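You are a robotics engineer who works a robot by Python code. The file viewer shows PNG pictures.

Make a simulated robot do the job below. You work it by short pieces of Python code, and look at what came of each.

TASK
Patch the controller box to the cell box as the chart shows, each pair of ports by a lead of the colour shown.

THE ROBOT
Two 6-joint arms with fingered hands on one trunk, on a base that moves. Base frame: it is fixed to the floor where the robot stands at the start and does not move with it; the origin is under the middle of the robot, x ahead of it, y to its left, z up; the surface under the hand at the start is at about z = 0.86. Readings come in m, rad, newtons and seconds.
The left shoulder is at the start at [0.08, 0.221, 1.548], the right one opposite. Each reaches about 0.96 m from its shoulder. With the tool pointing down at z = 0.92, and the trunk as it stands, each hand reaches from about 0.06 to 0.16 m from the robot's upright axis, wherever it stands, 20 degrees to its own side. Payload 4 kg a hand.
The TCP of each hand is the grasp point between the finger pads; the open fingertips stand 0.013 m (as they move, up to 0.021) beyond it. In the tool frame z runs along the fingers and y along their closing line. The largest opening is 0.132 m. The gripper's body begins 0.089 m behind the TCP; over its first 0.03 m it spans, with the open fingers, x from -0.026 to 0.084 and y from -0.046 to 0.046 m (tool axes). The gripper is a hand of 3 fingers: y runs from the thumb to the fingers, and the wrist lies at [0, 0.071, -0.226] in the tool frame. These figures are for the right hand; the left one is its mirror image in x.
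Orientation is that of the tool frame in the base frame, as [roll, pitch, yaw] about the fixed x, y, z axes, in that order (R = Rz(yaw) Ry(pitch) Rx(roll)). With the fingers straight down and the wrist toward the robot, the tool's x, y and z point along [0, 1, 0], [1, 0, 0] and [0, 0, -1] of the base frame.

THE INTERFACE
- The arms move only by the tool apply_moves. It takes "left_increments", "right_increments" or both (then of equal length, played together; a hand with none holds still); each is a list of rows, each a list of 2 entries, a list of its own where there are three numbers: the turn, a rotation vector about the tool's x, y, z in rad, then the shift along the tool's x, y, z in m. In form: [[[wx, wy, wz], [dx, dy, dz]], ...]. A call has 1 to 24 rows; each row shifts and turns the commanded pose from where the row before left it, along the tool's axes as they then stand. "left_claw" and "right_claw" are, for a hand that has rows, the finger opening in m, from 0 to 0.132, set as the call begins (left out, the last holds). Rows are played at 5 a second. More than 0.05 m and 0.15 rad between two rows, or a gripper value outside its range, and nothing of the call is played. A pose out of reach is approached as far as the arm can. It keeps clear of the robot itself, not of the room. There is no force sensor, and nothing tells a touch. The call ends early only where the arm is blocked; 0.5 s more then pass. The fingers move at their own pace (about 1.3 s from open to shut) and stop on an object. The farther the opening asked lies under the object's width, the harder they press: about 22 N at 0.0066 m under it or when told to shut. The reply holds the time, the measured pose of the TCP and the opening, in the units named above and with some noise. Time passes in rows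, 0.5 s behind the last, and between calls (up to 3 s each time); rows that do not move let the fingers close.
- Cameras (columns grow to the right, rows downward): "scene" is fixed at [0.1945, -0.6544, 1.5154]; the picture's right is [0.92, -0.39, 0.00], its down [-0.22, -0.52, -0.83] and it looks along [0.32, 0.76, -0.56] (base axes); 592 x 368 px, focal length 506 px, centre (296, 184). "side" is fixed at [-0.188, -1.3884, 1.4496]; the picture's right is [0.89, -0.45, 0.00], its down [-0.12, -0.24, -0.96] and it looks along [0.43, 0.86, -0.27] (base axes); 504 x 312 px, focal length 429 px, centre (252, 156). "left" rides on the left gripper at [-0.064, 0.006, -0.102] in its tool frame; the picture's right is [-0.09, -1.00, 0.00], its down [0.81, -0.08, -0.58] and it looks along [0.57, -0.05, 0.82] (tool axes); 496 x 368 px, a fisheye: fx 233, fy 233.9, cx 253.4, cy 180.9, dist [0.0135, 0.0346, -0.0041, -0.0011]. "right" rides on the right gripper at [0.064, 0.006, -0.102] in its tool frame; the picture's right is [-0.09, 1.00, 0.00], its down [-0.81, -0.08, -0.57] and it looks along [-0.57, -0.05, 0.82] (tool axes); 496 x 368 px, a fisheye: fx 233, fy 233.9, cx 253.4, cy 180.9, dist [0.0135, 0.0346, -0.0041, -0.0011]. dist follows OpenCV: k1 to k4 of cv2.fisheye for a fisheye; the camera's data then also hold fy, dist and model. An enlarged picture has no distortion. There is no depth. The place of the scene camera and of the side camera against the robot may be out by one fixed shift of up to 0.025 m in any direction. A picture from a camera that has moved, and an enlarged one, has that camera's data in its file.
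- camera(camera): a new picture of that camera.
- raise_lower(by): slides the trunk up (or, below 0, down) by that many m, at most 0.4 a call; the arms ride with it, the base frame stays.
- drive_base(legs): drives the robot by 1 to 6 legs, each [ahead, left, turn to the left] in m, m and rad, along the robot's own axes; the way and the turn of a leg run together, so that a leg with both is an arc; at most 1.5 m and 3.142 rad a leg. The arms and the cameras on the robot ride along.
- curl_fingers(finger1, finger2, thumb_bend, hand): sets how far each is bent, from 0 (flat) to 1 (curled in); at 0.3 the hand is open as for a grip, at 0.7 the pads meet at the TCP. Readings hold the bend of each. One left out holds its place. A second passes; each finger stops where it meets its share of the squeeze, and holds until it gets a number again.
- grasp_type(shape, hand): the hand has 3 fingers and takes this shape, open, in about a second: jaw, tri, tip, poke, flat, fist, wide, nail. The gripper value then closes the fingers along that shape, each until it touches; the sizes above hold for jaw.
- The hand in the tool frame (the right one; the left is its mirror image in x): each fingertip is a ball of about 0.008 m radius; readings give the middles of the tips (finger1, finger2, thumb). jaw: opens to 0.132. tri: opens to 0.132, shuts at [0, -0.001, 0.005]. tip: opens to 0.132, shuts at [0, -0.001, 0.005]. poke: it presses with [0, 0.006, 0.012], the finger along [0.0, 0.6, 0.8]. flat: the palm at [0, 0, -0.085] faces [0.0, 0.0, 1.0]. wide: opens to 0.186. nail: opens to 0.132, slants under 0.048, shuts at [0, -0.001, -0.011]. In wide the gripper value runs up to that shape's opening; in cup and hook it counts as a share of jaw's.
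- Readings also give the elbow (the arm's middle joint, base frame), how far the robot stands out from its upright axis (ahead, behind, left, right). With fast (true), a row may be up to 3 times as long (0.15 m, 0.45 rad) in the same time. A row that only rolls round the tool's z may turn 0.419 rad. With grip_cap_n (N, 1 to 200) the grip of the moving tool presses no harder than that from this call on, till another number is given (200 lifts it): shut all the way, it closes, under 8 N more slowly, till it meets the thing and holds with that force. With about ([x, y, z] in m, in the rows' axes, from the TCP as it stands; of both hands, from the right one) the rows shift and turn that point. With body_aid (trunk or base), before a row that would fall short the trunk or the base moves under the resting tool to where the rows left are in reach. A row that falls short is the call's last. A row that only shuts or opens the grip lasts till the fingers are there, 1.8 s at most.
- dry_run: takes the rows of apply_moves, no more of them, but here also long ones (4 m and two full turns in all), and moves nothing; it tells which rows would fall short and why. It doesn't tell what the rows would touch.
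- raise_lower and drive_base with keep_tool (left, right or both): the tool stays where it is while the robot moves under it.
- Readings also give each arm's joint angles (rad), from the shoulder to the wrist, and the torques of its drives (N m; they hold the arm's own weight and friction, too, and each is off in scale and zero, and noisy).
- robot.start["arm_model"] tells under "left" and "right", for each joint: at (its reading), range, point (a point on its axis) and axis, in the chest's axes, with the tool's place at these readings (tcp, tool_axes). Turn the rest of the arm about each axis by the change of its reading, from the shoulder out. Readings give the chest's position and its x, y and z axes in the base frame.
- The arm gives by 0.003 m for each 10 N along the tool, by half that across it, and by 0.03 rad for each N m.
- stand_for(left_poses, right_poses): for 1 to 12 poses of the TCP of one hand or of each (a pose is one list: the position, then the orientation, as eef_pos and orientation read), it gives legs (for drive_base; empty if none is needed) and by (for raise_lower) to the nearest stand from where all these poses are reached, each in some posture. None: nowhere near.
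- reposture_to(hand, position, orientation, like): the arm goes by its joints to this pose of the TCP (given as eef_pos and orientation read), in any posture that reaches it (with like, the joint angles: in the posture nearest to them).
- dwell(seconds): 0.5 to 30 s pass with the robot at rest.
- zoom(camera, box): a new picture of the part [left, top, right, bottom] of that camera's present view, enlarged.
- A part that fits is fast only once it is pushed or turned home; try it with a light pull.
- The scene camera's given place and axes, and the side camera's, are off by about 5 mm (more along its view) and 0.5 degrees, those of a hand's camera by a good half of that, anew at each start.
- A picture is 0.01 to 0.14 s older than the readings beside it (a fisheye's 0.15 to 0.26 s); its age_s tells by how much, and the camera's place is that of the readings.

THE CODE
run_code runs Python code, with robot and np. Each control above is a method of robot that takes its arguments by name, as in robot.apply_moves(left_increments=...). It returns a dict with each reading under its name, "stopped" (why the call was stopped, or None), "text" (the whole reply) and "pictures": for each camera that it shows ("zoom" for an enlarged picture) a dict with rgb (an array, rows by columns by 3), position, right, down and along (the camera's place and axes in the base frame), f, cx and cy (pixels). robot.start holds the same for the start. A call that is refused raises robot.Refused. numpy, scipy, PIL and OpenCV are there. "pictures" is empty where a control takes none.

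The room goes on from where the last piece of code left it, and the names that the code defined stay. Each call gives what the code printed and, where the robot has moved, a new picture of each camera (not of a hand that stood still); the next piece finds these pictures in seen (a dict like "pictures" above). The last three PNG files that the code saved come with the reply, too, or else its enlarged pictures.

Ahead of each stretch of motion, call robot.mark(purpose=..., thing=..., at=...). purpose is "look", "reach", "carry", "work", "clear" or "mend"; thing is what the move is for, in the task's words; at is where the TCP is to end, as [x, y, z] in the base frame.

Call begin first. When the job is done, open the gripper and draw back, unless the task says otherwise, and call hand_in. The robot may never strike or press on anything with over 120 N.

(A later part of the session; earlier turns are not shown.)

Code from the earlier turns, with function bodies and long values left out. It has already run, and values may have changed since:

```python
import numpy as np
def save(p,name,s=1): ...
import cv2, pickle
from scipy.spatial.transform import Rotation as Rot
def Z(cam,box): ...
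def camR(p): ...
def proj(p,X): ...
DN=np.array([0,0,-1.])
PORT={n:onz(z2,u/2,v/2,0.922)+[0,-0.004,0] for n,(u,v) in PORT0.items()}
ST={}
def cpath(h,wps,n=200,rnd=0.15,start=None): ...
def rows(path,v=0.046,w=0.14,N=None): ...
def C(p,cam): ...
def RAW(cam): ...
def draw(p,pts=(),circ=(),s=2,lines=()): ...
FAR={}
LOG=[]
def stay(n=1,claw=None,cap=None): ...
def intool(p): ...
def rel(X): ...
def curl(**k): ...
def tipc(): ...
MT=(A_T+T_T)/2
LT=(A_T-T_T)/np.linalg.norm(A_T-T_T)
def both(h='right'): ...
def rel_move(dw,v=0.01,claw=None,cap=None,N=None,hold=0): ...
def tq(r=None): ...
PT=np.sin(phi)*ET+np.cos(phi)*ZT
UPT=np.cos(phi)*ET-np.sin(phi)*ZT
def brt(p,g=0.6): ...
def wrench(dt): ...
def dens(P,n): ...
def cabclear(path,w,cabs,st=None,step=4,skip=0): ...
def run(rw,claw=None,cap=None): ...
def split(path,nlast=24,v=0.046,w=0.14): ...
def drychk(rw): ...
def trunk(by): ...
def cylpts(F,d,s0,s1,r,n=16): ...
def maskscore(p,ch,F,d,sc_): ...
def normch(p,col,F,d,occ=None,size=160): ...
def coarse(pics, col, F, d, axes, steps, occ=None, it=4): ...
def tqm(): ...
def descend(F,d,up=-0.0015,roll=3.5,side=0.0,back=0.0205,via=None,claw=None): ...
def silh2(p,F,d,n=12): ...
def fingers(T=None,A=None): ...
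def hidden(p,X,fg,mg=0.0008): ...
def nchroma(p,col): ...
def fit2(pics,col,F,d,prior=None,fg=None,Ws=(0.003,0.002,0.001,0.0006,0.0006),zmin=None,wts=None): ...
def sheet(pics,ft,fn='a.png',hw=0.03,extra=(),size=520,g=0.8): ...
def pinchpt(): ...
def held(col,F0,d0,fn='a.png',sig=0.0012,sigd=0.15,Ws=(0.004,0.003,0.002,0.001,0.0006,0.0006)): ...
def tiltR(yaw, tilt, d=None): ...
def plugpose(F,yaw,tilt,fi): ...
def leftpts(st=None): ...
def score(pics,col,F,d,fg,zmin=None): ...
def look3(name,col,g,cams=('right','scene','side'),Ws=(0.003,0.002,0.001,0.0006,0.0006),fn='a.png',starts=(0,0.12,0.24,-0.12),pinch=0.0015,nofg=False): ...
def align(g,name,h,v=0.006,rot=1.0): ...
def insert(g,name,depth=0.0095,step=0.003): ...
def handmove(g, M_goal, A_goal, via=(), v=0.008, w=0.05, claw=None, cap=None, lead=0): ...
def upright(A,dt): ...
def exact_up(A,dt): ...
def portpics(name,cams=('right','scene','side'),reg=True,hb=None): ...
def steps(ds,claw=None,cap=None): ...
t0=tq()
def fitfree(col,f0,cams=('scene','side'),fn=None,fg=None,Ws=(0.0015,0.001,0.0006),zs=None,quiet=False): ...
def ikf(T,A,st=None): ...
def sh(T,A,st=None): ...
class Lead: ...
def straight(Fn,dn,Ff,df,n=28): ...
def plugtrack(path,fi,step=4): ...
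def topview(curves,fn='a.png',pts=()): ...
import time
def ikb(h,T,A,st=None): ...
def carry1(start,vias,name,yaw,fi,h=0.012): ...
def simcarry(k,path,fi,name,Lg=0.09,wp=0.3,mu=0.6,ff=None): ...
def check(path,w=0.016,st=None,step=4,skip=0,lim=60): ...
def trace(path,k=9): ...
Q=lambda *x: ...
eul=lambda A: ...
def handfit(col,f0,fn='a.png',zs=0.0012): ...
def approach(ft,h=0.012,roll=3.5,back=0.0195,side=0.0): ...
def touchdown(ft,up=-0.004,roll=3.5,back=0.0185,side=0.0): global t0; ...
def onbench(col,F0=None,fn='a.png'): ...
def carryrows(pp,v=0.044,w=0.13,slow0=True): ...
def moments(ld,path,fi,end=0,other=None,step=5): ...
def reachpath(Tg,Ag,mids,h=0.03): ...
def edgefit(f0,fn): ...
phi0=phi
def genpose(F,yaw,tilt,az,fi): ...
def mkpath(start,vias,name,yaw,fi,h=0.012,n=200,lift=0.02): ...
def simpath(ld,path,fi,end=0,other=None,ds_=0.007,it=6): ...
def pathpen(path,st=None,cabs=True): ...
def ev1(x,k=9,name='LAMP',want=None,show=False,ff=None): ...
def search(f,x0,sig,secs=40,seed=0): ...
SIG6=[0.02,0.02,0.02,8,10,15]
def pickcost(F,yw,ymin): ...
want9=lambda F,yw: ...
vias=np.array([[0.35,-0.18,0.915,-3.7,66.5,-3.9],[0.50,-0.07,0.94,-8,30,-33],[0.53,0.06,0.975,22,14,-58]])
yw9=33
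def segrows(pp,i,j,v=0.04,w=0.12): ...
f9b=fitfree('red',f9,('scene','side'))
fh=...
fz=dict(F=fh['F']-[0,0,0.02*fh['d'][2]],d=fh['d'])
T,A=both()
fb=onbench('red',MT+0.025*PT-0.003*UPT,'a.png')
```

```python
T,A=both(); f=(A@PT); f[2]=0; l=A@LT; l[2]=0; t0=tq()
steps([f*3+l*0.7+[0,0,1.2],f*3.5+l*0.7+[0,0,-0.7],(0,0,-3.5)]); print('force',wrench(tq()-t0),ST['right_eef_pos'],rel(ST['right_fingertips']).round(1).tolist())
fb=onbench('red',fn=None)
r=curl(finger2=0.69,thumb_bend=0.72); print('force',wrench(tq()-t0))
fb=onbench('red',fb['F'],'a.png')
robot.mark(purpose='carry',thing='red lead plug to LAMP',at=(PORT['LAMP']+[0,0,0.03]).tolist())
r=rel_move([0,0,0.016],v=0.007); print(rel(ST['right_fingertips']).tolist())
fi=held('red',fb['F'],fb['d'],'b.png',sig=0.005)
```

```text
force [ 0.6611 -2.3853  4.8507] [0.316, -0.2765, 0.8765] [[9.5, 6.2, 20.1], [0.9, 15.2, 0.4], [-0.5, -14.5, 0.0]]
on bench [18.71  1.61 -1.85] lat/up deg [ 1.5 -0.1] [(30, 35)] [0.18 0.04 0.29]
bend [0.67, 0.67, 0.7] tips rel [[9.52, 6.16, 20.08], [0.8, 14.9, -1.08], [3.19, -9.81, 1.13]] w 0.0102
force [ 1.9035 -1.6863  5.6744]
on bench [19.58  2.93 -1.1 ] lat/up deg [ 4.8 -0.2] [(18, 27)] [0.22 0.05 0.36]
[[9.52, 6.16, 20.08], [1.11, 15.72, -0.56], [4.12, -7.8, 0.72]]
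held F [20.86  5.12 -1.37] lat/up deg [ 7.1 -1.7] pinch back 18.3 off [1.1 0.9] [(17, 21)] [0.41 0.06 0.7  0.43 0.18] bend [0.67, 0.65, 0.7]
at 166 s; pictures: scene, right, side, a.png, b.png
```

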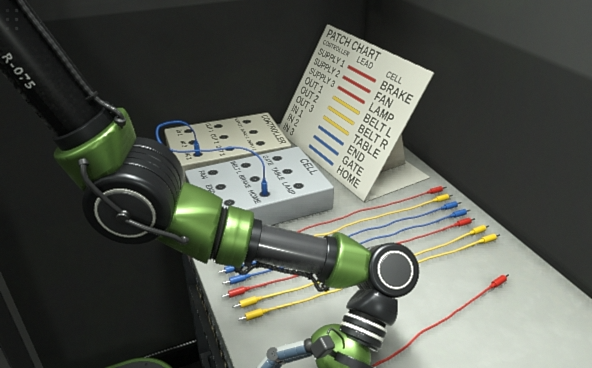

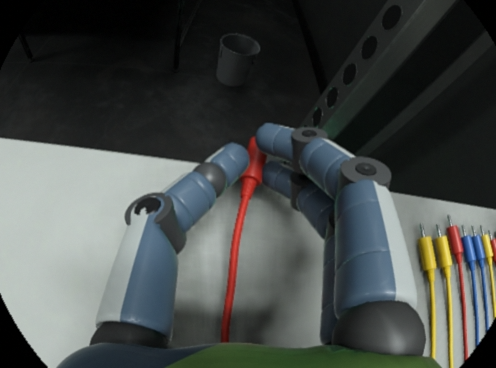

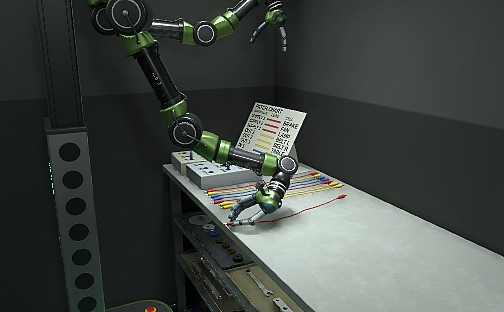

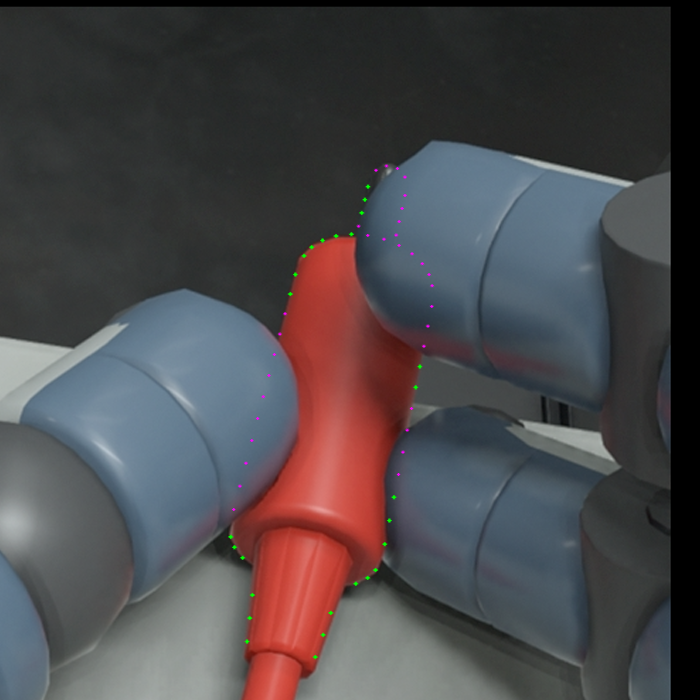

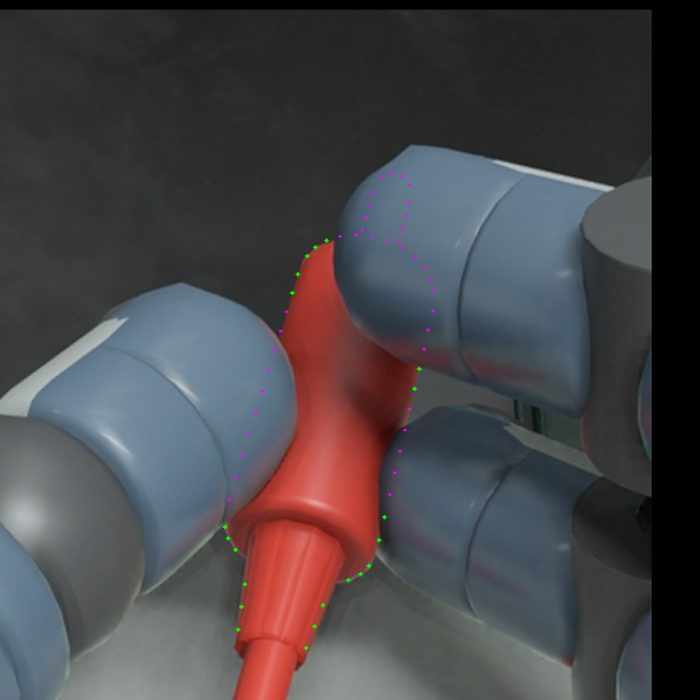

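```python
start=both(); FAR[9]=f9b
x9=search(lambda x:ev1(x),np.r_[vias.ravel(),yw9],np.array(SIG6*3+[0]),secs=25); vias=x9[:-1].reshape(-1,6); print(vias.round(2)); ev1(x9,show=True)
pp=mkpath(start,vias,'LAMP',yw9,fi,lift=0.012); print(check(pp,0.01))
def segrows(pp,i,j,v=0.036,w=0.11):
    Ts=np.array([t for t,_ in pp]); s=np.cumsum(np.linalg.norm(np.diff(Ts,axis=0),axis=1))
    vv=np.minimum(np.interp(s[-1]-s,[0,0.035,0.09],[0.014,0.024,v]),np.interp(s,[0,0.04],[0.018,v])); return rows(pp[i:j+1],vv[i:j],w)
run(segrows(pp,0,75)); print(rel(ST['right_fingertips'])[1:].tolist()); fi=held('red',fi['F'],fi['d'],'a.png',sig=0.004)
```

```text
evals 128 cost 8.8
[[  0.35  -0.15   0.89   1.55  76.98   7.  ]
 [  0.49  -0.07   0.95   5.55  30.71 -20.96]
 [  0.55   0.07   0.96  23.54  15.11 -67.35]]
cost 8.8 pen 0.0 land 0.0 rows 17 far [ 0.796 -0.211  0.865] yaw -52 
 Mp [ 6.  5.  3.  1.  0. -0. -1. -2. -1. -1.  0.  1.  1.  1.  1.  1.  1.  0.  0. -1. -2. -2. -1.  2.  3.  2.  1.] 
 My [ -4.  -8. -12. -12. -10.  -8.  -8.  -9. -10. -11. -12. -13. -14. -15. -17. -18. -19. -21. -23. -25. -27. -29. -31. -37. -43. -38. -30.]
margin (0.12, 152, 4) body 0.12 dq 0.07 rows 18 qend [-0.52 -0.03  1.81  2.41  1.08  1.29] {'cell': (28, 'B0', 199), 'table': (15, 'A0', 0), 'cab8': (9, 'B2', 199)}
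[[1.11, 15.72, -0.56], [4.12, -7.8, 0.72]]
held F [21.34  5.62 -1.86] lat/up deg [ 7.6 -0.9] pinch back 18.8 off [0.8 1.6] [(15, 20)] [0.45 0.06 0.75 0.45 0.18] bend [0.67, 0.66, 0.7]
at 168 s; pictures: scene, right, side, a.png
```

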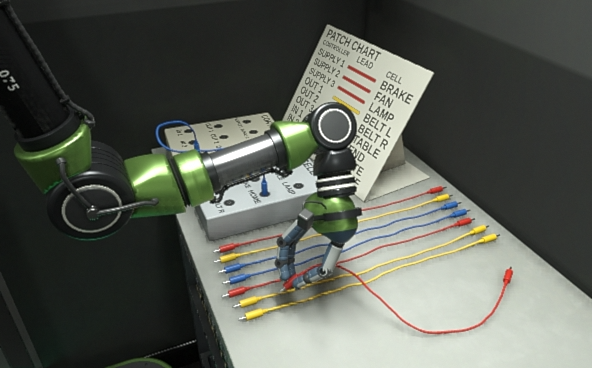

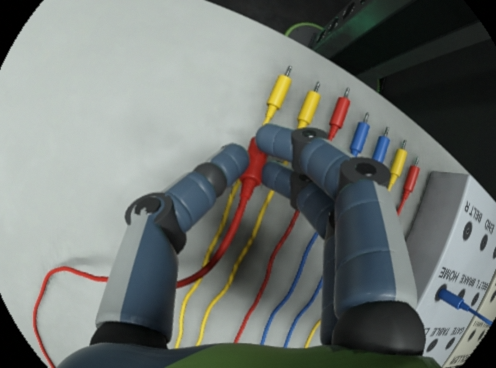

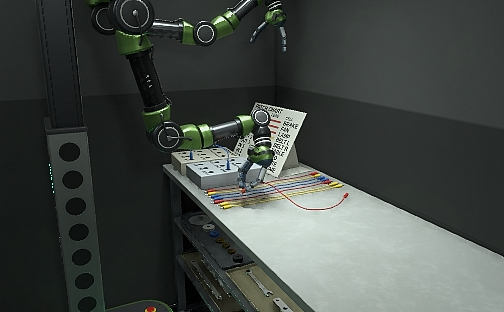

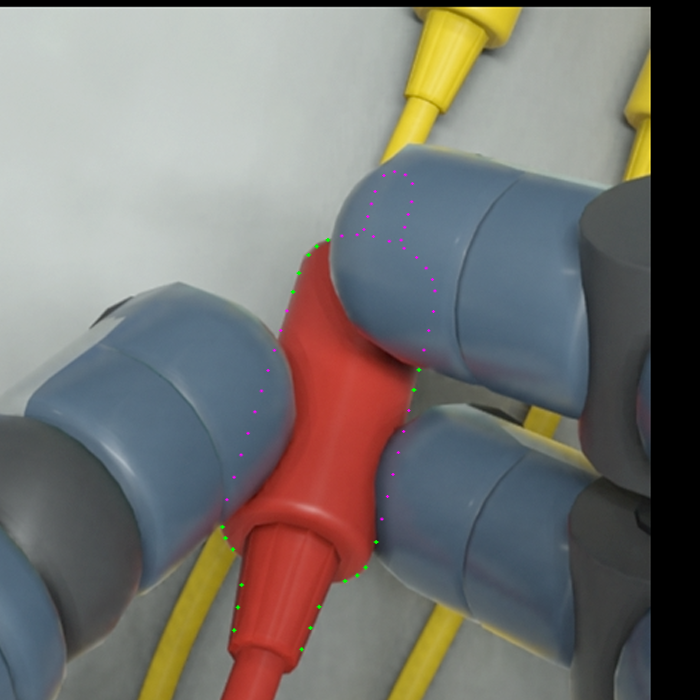

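```python
rw=segrows(pp,75,199); print(len(rw))
if drychk(rw):
    run(rw); print(rel(ST['right_fingertips'])[1:].tolist(),ST['right_joint angles']); g=look3('LAMP','red',fi)
```

```text
16
[[1.11, 15.72, -0.56], [4.12, -7.8, 0.72]] [-0.524, -0.049, 0.0, 1.829, 2.405, 1.084, 1.293]
right 3 discs [ 0.6 -1.1 -1.2  1.8 -1.5  1.7] rms 0.05
scores [np.float32(72.0), np.float32(72.0), np.float32(72.0), np.float32(72.0)]
LAMP tip-port [-1.62 -0.13  9.02] lean deg [-5.7 -2. ] [(12, 18), (27, 37), (32, 40)] sd [0.06 0.07 0.07] | in hand [21.95  6.07 -2.28] [8.5 4.2] pinch over face 19.2 off [0.7 3.8] hand-read [-1.1 -1.  -1.6]
at 172 s; pictures: scene, right, side, a.png
```

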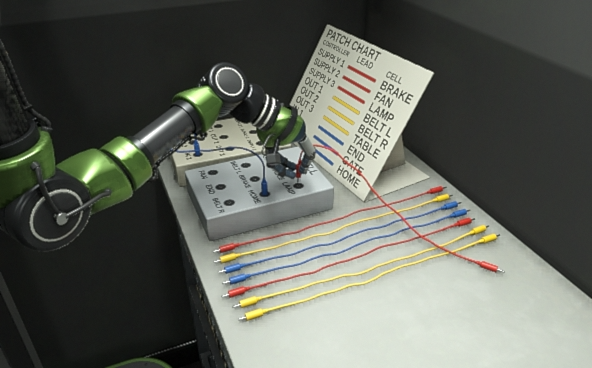

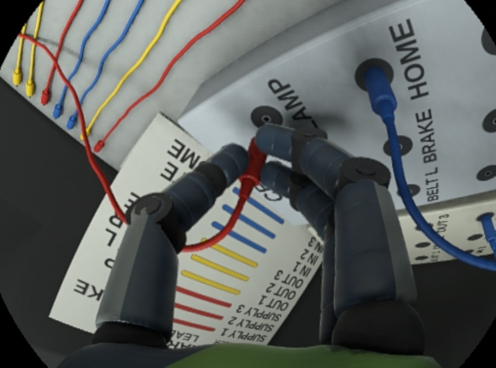

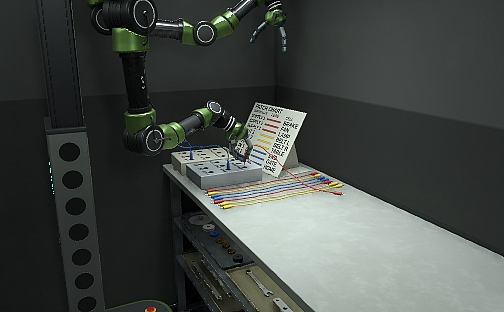

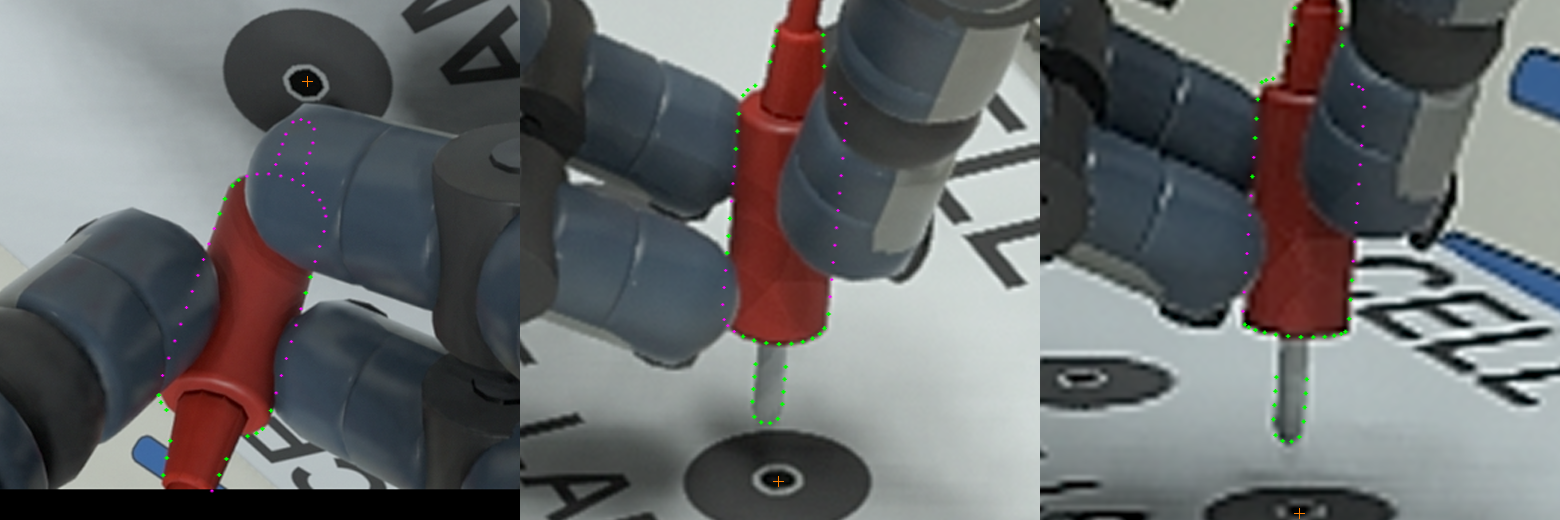

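```python
fh_=held('red',g['tool']['F'],g['tool']['d'],None,sig=0.005)
Th,Ah=g['hand']; P=PORT['LAMP']; ims=[]
for cam,hw in(('scene',22),('side',15)):
    uv=proj(C(RAW(cam),cam),P+[0,0,0.035])[0]; p=C(Z(cam,[uv[0]-hw*1.6,uv[1]-hw,uv[0]+hw*1.6,uv[1]+hw]),cam)
    im=draw(brt(p,0.6),circ=[(Th+Ah@t,0.008) for t,_ in tipc()],pts=[Th+Ah@t for t,_ in tipc()],s=2); H,W=im.shape[:2]; ims.append(cv2.resize(im[:,W//2-H//2:W//2+H//2],(760,760),interpolation=cv2.INTER_CUBIC))
save(np.hstack(ims),'a.png')
```

```text
held F [22.21  6.04 -2.56] lat/up deg [8.3 2.4] pinch back 19.6 off [0.8 3.4] [(15, 19)] [0.51 0.07 0.84 0.62 0.15] bend [0.67, 0.66, 0.7]
at 172 s; pictures: a.png
```

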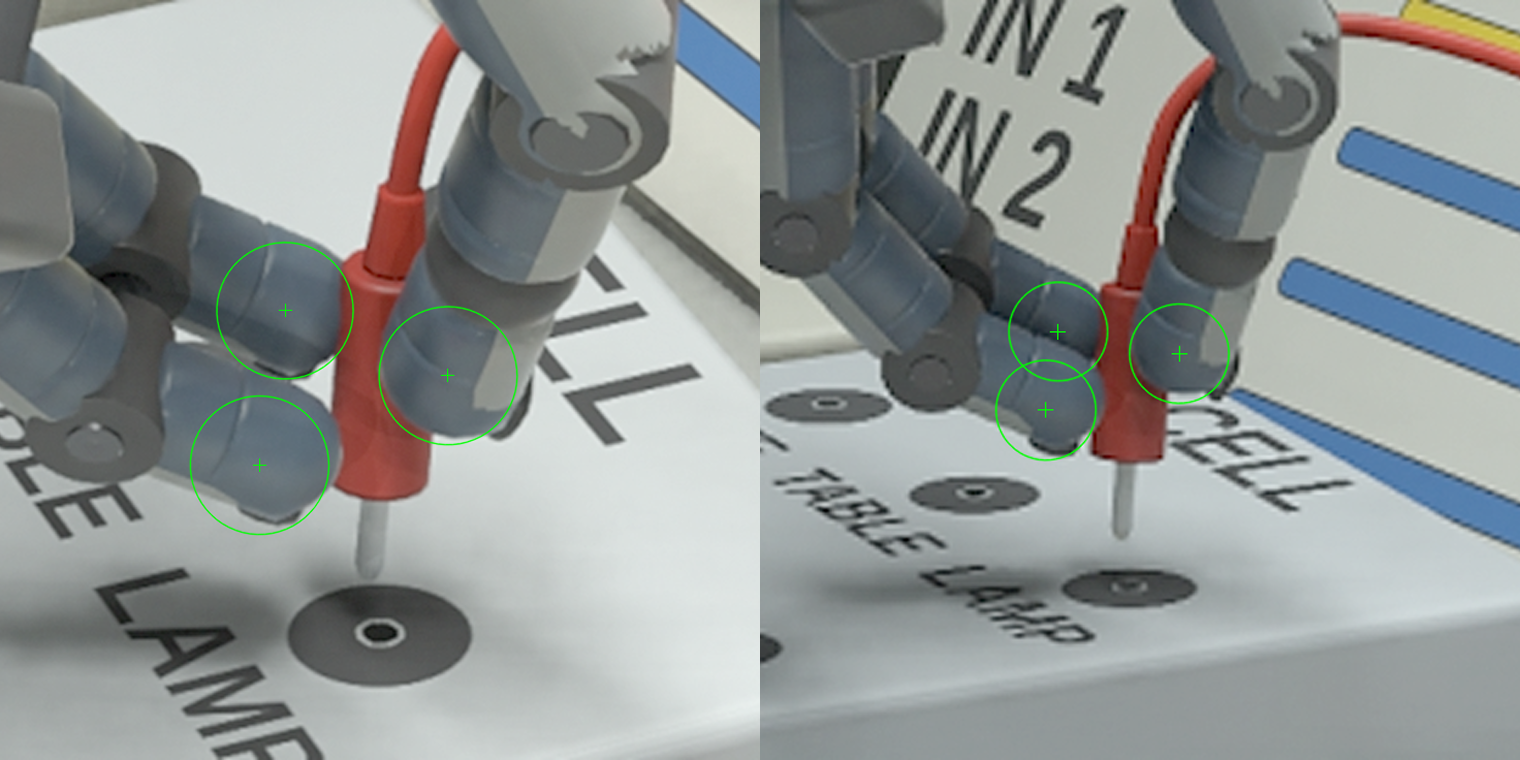

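```python
def enter(g,name,depth=0.0065,h1=0.003,step=0.0027,rot=1.0,n1=2):
    T,A=both(); d=g['d']; R=Rot.from_rotvec(np.cross(d,DN)*rot).as_matrix(); Th,Ah=g['hand']
    goal=PORT[name]+[0,0,h1]; T2=T+(goal+R@(Th-g['tip'])-Th); A2=R@A
    rw=rows(cpath('right',[(T2,A2)],start=(T,A)),N=n1); rw+=[[[0,0,0],(A2.T@[0,0,-0.0015]).tolist()]]; rest=h1-0.0015+depth; n=int(np.ceil(rest/step))
    return run(rw+[[[0,0,0],(A2.T@np.array([0,0,-rest/n])).tolist()]]*n)
def lookin(name,col,cams=('right','scene','side'),fn='a.png',depths=(0.003,0.006),leans=((0,0),(0.15,0),(-0.15,0),(0,0.12),(0,-0.12)),g0=None,ax=None):
    # the plug stands in its socket: the pin passes the mouth
    P=PORT[name]; pics=portpics(name,cams); T,A=both()
    if 'right' in cams:
        p=pics[0]; tc=intool(p); R=camR(p).T@camR(tc); Th=np.array(p['position'])-R@tc['position']; Ah=Rot.from_matrix(R).as_matrix()
    else: Th,Ah=T,A
    fg=fingers(Th,Ah); out=[]
    def prior(F,d):
        e=P-F; return (e-d*(e@d))/0.0004
    cand=[]
    for dep in np.arange(0.001,0.0135,0.001):
        for lx in np.arange(-0.2,0.21,0.04):
            for ly in np.arange(-0.2,0.21,0.04):
                if np.hypot(lx,ly)>0.05+0.7e-3/dep: continue
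                d=np.array([lx,ly,-1]); d/=np.linalg.norm(d); cand.append((P+d*(dep-0.0135),d))
    sc_=[score(pics,col,F,d,fg,P[2]+0.0002) for F,d in cand]
    for i in np.argsort(sc_)[-3:]:
        ft=fit2(pics,col,*cand[i],prior,fg,(0.0015,0.001,0.0006,0.0006),zmin=P[2]+0.0002); ft['score']=score(pics,col,ft['F'],ft['d'],fg,P[2]+0.0002); out.append(ft)
    ft=max(out,key=lambda f:f['score']); m,L=pinchpt(); mw=Th+Ah@m; e=mw-ft['F']
    ft.update(world=True,hand=(Th,Ah),tool=dict(F=Ah.T@(ft['F']-Th),d=Ah.T@ft['d']),pinch=mw,gap=(ft['F']-P)[2])
    print(name,'gap %.1f'%(ft['gap']*1e3),'lean',np.degrees(ft['d'][:2]).round(1),ft['inl'],'score %.0f'%ft['score'],'pinch over face %.1f'%(-e@ft['d']*1e3),'off',((e-ft['d']*(e@ft['d']))@Ah@np.c_[LT,UPT]*1e3).round(1),'tips',rel(ST['right_fingertips'])[1:].round(1).tolist(),ST['right_bend'])
    if fn: sheet(pics,ft,fn,extra=[P])
    return ft
t0=tq(); robot.mark(purpose='work',thing='red lead plug into LAMP',at=(both()[0]+[0,0,-0.015]).tolist())
enter(g,'LAMP'); print('force',wrench(tq()-t0)); t1=time.time(); g=lookin('LAMP','red'); print(time.time()-t1)
```

```text
force [0.6403 0.2368 3.1996]
right 3 discs [ 0.2  0.5 -0.7  1.4  1.1  0.2] rms 0.11
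LAMP gap 9.9 lean [-1.  -0.5] [(11, 17), (15, 30), (23, 30)] score 68 pinch over face 19.3 off [0.  3.6] tips [[1.1, 14.1, -0.5], [4.1, -7.8, 0.7]] [0.67, 0.66, 0.7]
10.372454643249512
at 174 s; pictures: scene, right, side, a.png
```

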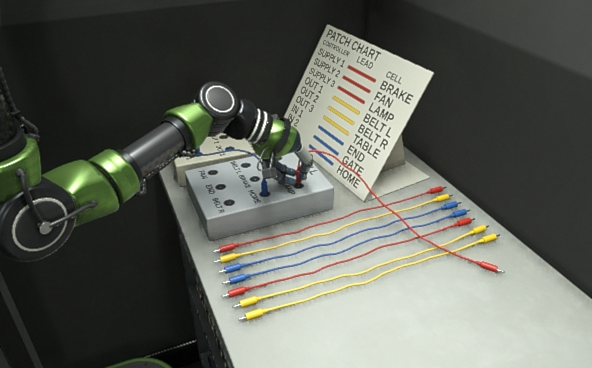

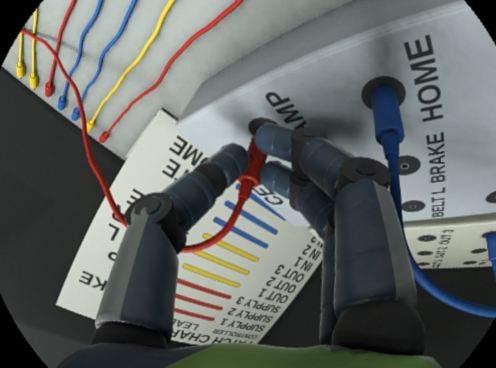

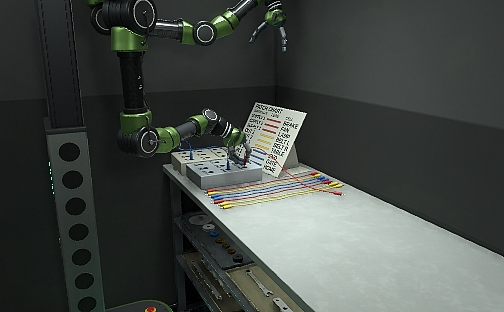

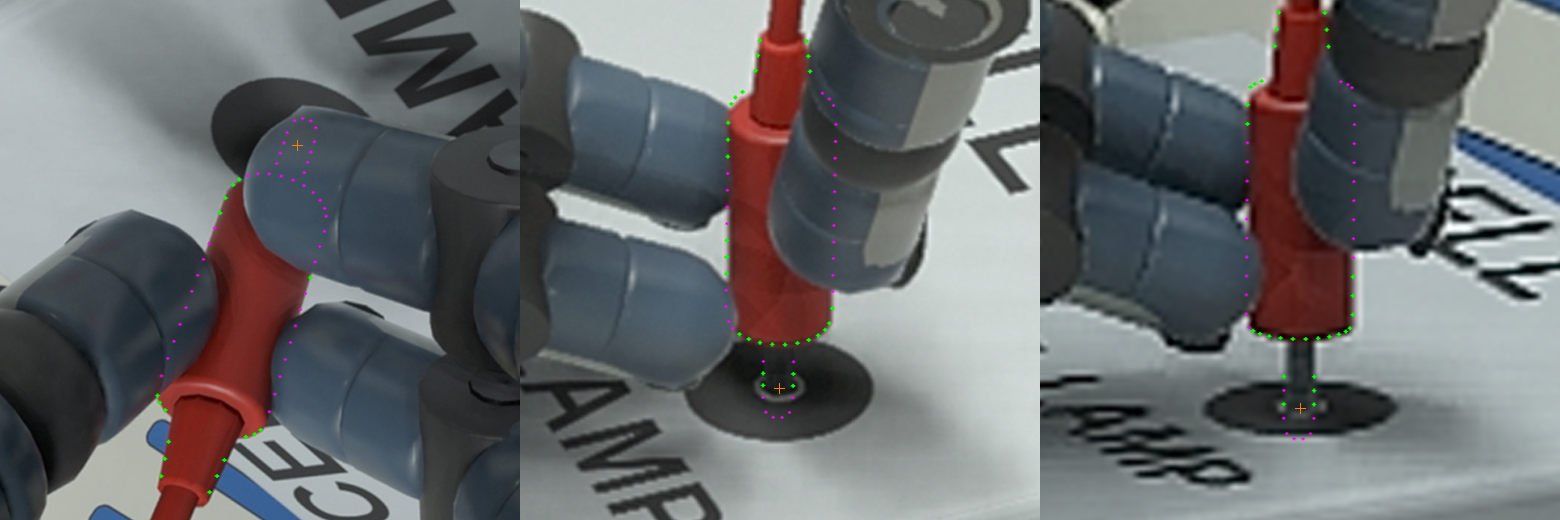

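```python
steps([(0,0,-1.8),(0,0,-1.8)]); print('force',wrench(tq()-t0)); g=lookin('LAMP','red')
```

```text
force [ 0.7784 -0.2625  3.1445]
right 2 discs [ 0.3 -1.5 -0.8  0.9 -2.   1.2] rms 0.08
LAMP gap 6.5 lean [-0.6 -0.2] [(13, 18), (17, 28), (15, 29)] score 72 pinch over face 18.4 off [0.2 3.8] tips [[1.1, 14.1, -0.5], [4.1, -7.8, 0.7]] [0.67, 0.66, 0.7]
at 175 s; pictures: scene, right, side, a.png
```

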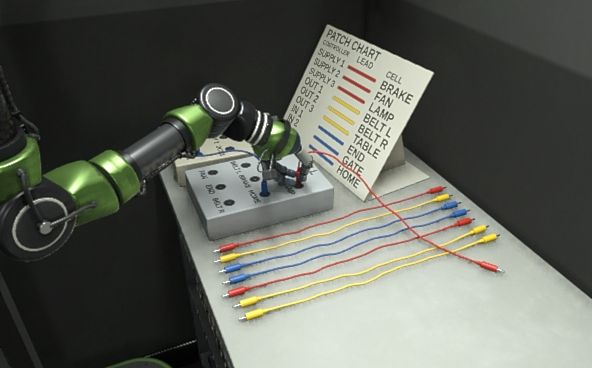

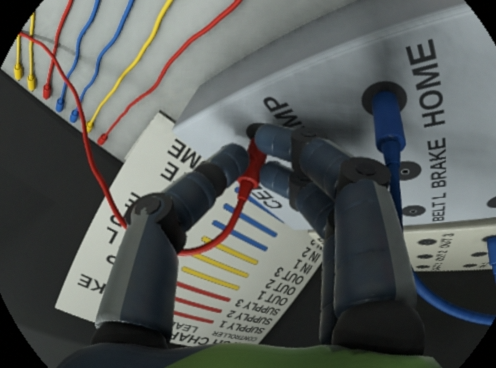

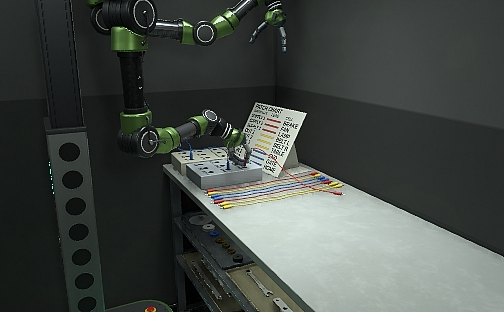

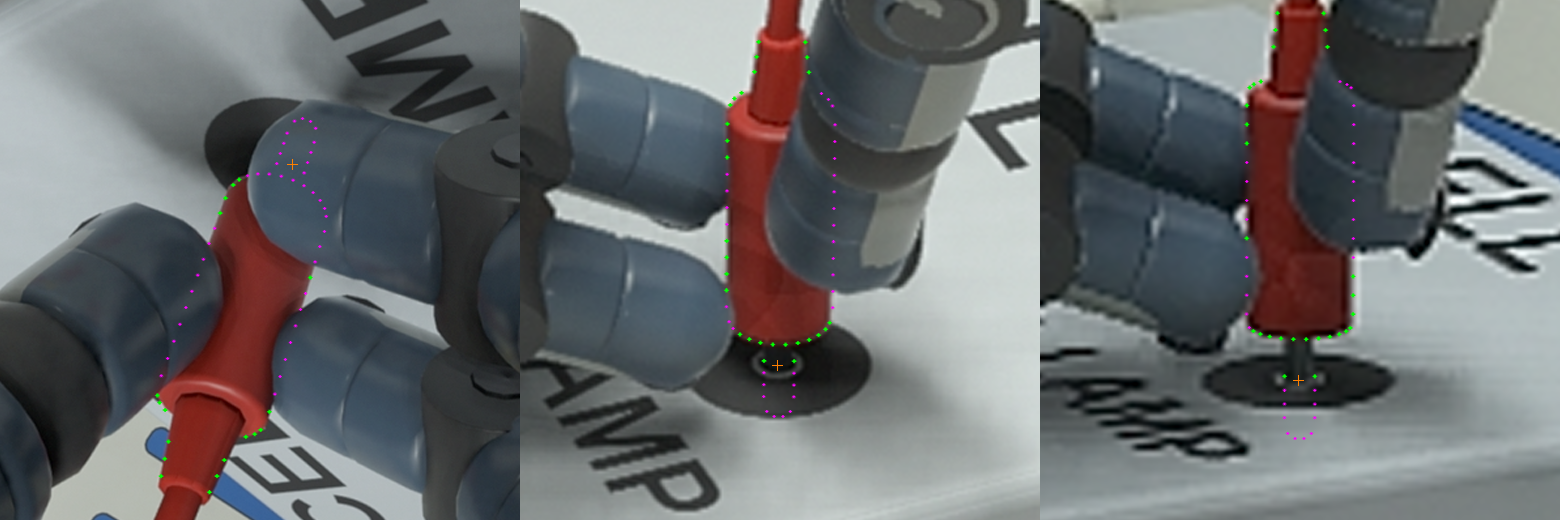

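```python
MSTAR=MT+0.0015*PT+0.001*LT-0.0007*UPT
def torelief(g,load=3.2,claw=0.014,cap=8):
    Th,Ah=g['hand']; dv=(g['F']-0.035*g['d'])-(Th+Ah@MSTAR)+[0,0,0.0004*load]; print('shift',(dv*1e3).round(1)); dv=dv*1e3
    return steps([(0,0,0.4*load),(dv[0]*0.35,dv[1]*0.35,(dv[2]-0.4*load)*0.5),(dv[0]*0.65,dv[1]*0.65,(dv[2]-0.4*load)*0.5)],claw=claw,cap=cap)
def reliefcheck(g):
    Th,Ah=g['hand']; e=(g['F']-0.035*g['d'])-(Th+Ah@MSTAR); print('to go (world)',(e*1e3).round(1),'(along,lat,up)',(e@Ah@np.c_[PT,LT,UPT]*1e3).round(1)); return e
torelief(g); g=lookin('LAMP','red'); e=reliefcheck(g)
```

```text
shift [ 1.9  3.2 16.4]
right 4 discs [ 0.8 -3.3 -1.4  1.6 -0.9  2.5] rms 0.09
LAMP gap 6.4 lean [-1.7  1.9] [(25, 34), (24, 43), (40, 46)] score 118 pinch over face 34.6 off [1.  0.6] tips [[0.7, 16.4, 1.1], [0.1, -16.3, -1.1]] [0.66, 0.66, 0.66]
to go (world) [ 0.9 -1.7  1.5] (along,lat,up) [-1.2 -2.1  0.1]
at 176 s; pictures: scene, right, side, a.png
```

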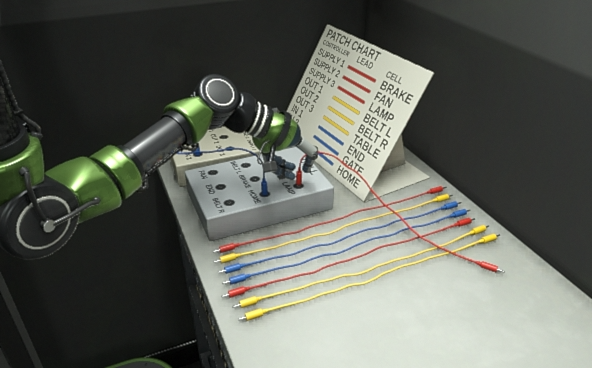

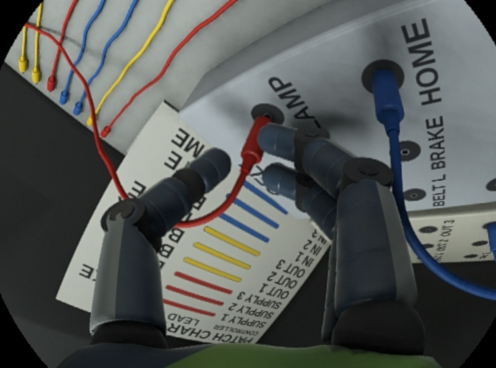

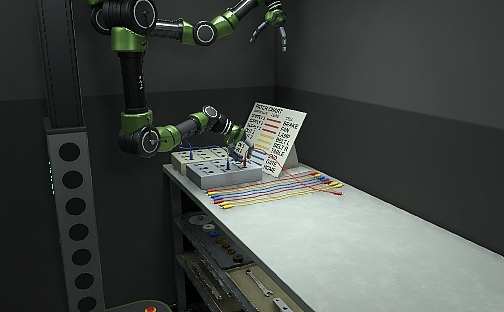

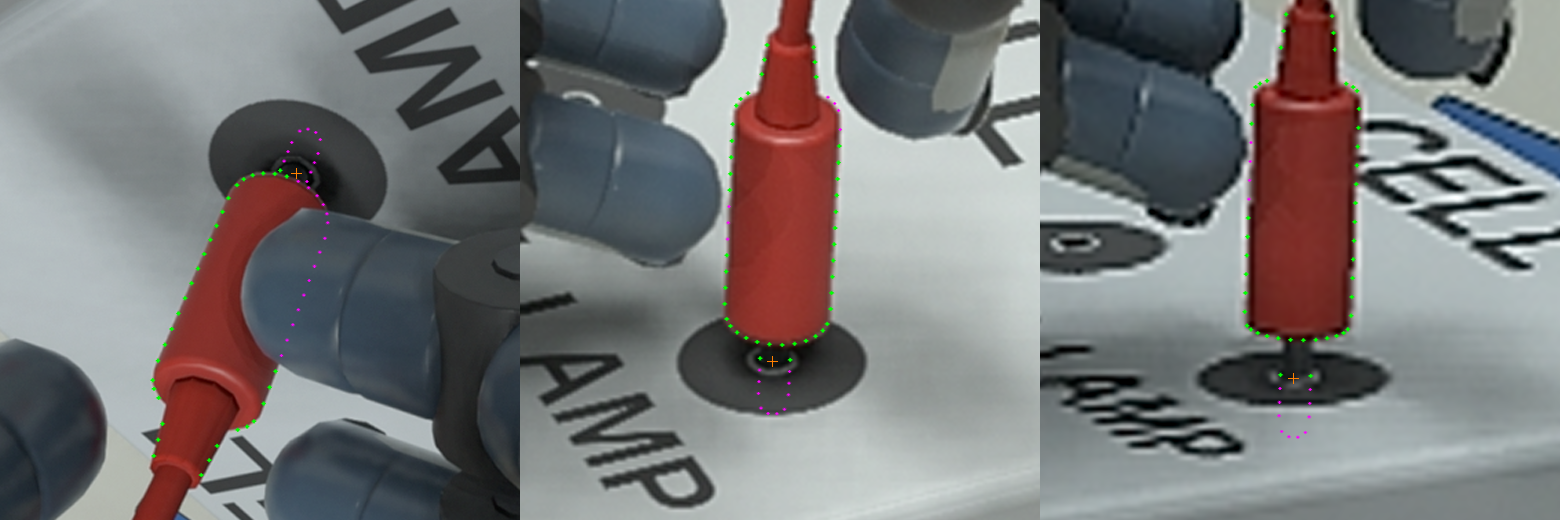

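```python
g=lookin('LAMP','red'); reliefcheck(g)
T,A=both(); print(T,eul(A), 'PT w',A@PT,'LT w',A@LT,'UPT w',A@UPT); print(ST['right_bend'],rel(ST['right_fingertips']))
```

```text
right 4 discs [ 0.8 -3.3 -1.4  1.7 -0.8  2.7] rms 0.07
LAMP gap 6.4 lean [-1.6  2. ] [(25, 34), (24, 43), (40, 46)] score 118 pinch over face 34.6 off [1.  0.6] tips [[0.7, 16.4, 1.1], [0.1, -16.3, -1.1]] [0.66, 0.66, 0.66]
to go (world) [ 0.8 -1.7  1.5] (along,lat,up) [-1.2 -2.1  0.1]
[0.5395 0.127  0.9655] [-2.804711275987166, 0.3986722911900369, -2.024158950438227] PT w [ 0.1401 -0.0885 -0.9862] LT w [-0.5305  0.8342 -0.1502] UPT w [-0.836  -0.5442 -0.0699]
[0.66, 0.66, 0.66] [[  9.69   5.77  20.41]
 [  0.73  16.39   1.07]
 [  0.14 -16.31  -1.08]]
at 176 s; pictures: a.png
```

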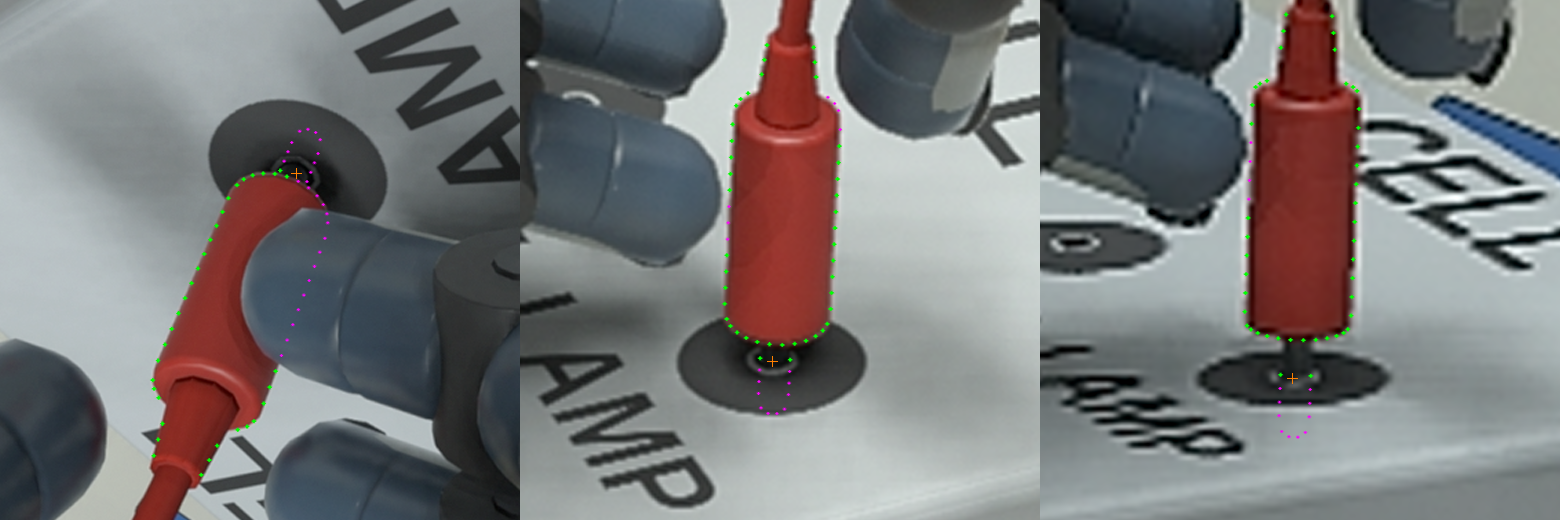

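```python
robot.mark(purpose='work',thing='red lead plug in LAMP',at=[0.5395,0.127,0.952])
t0=tq()
curl(finger2=0.71,thumb_bend=0.73)
print('force',wrench(tq()-t0))
g=lookin('LAMP','red')
```

```text
bend [0.66, 0.68, 0.74] tips rel [[9.69, 5.77, 20.41], [0.76, 13.38, -0.37], [0.27, -4.91, 4.83]] w 0.0069
force [-2.2826  0.8187  3.297 ]
right 4 discs [-0.3 -2.1 -1.1  1.6 -0.3  0.4] rms 0.18
LAMP gap 6.6 lean [ 2.8 -0.8] [(17, 18), (24, 27), (25, 29)] score 69 pinch over face 34.8 off [0.9 0.4] tips [[0.8, 13.4, -0.4], [0.3, -4.9, 4.8]] [0.66, 0.68, 0.74]
at 178 s; pictures: scene, right, side, a.png
```

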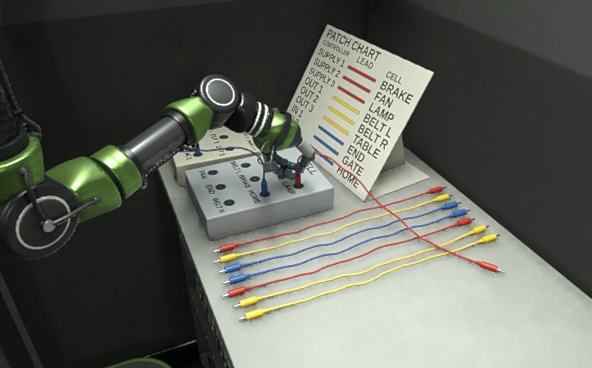

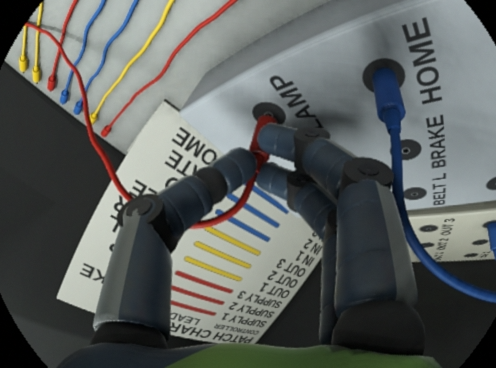

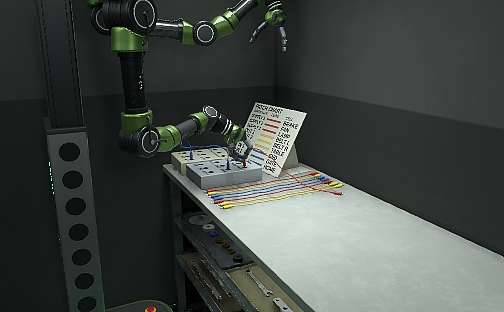

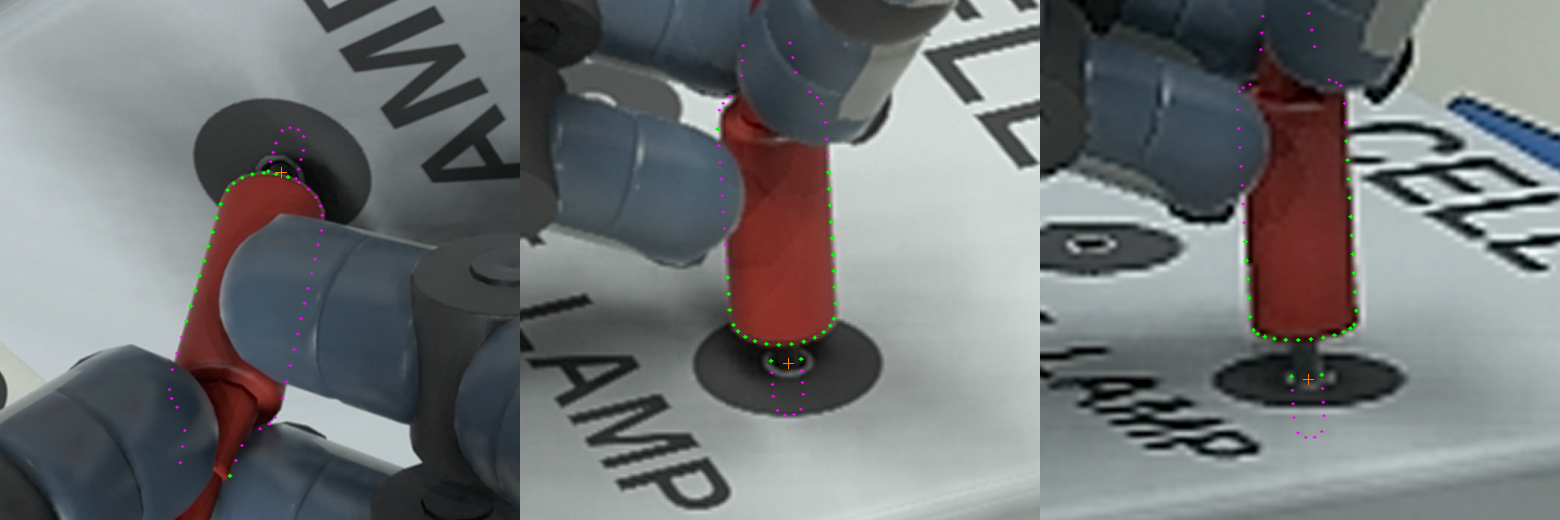

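```python
steps([(1.2,-0.5,-1.5),(0.5,0,-2.5),(0,0,-2.5),(0,0,-2.0),(0,0,-1.5)])
print('force',wrench(tq()-t0), ST['right_bend'], rel(ST['right_fingertips'])[1:].tolist())
g=lookin('LAMP','red')
```

```text
force [-3.4516  2.9002 10.2896] [0.66, 0.71, 0.7] [[-1.52, 9.45, -1.15], [0.88, -10.81, 2.23]]
right 3 discs [-0.4 -1.7 -1.   3.5 -0.9  1.6] rms 0.09
LAMP gap 2.8 lean [2.1 0.4] [(17, 19), (24, 26), (29, 32)] score 76 pinch over face 32.9 off [-3.  -3.3] tips [[-1.5, 9.4, -1.2], [0.9, -10.8, 2.2]] [0.66, 0.71, 0.7]
at 181 s; pictures: scene, right, side, a.png
```

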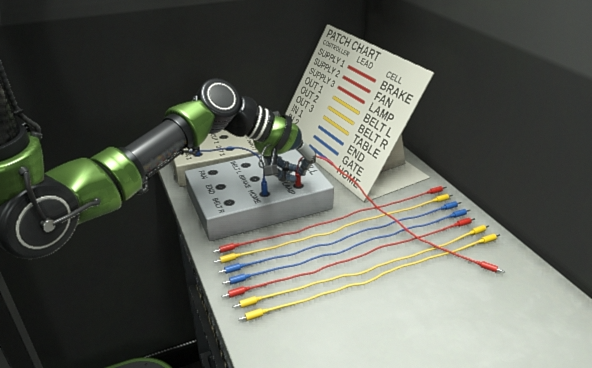

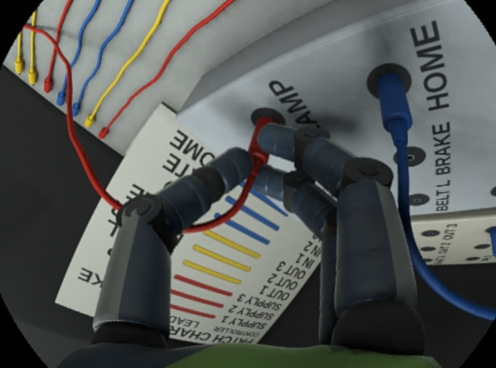

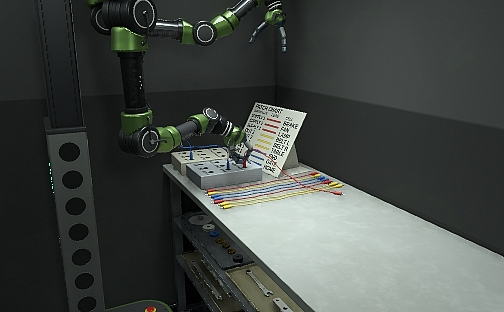

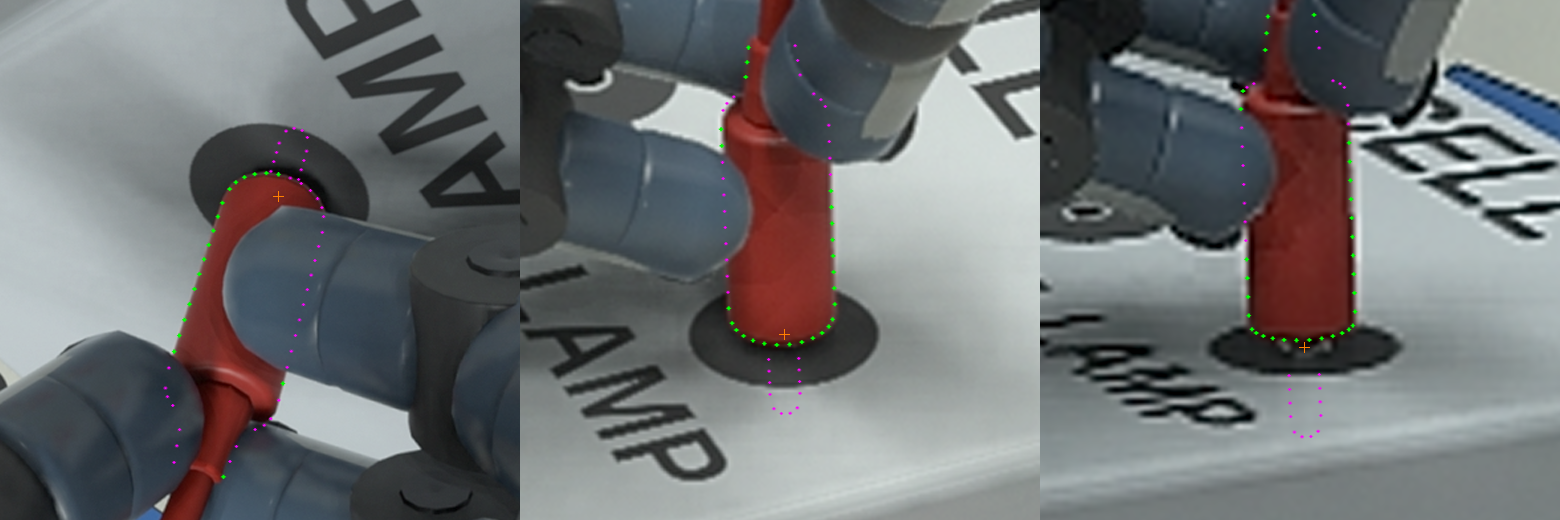

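```python
steps([(-0.8,-0.2,-1.5),(-0.5,0,-1.5),(0,0,-1.5)])
print('force',wrench(tq()-t0), ST['right_bend'], rel(ST['right_fingertips'])[1:].tolist())
g=lookin('LAMP','red')
```

```text
force [ 0.6941  3.2781 12.0069] [0.66, 0.7, 0.73] [[-2.22, 9.99, -1.63], [0.24, -6.88, 4.32]]
right 3 discs [ 0.3 -1.2 -0.3  4.2 -1.4  3. ] rms 0.1
LAMP gap 0.4 lean [3.9 0.5] [(17, 20), (23, 26), (29, 31)] score 78 pinch over face 32.9 off [-0.5 -2.5] tips [[-2.2, 10.0, -1.6], [0.2, -6.9, 4.3]] [0.66, 0.7, 0.73]
at 182 s; pictures: scene, side, a.png
```

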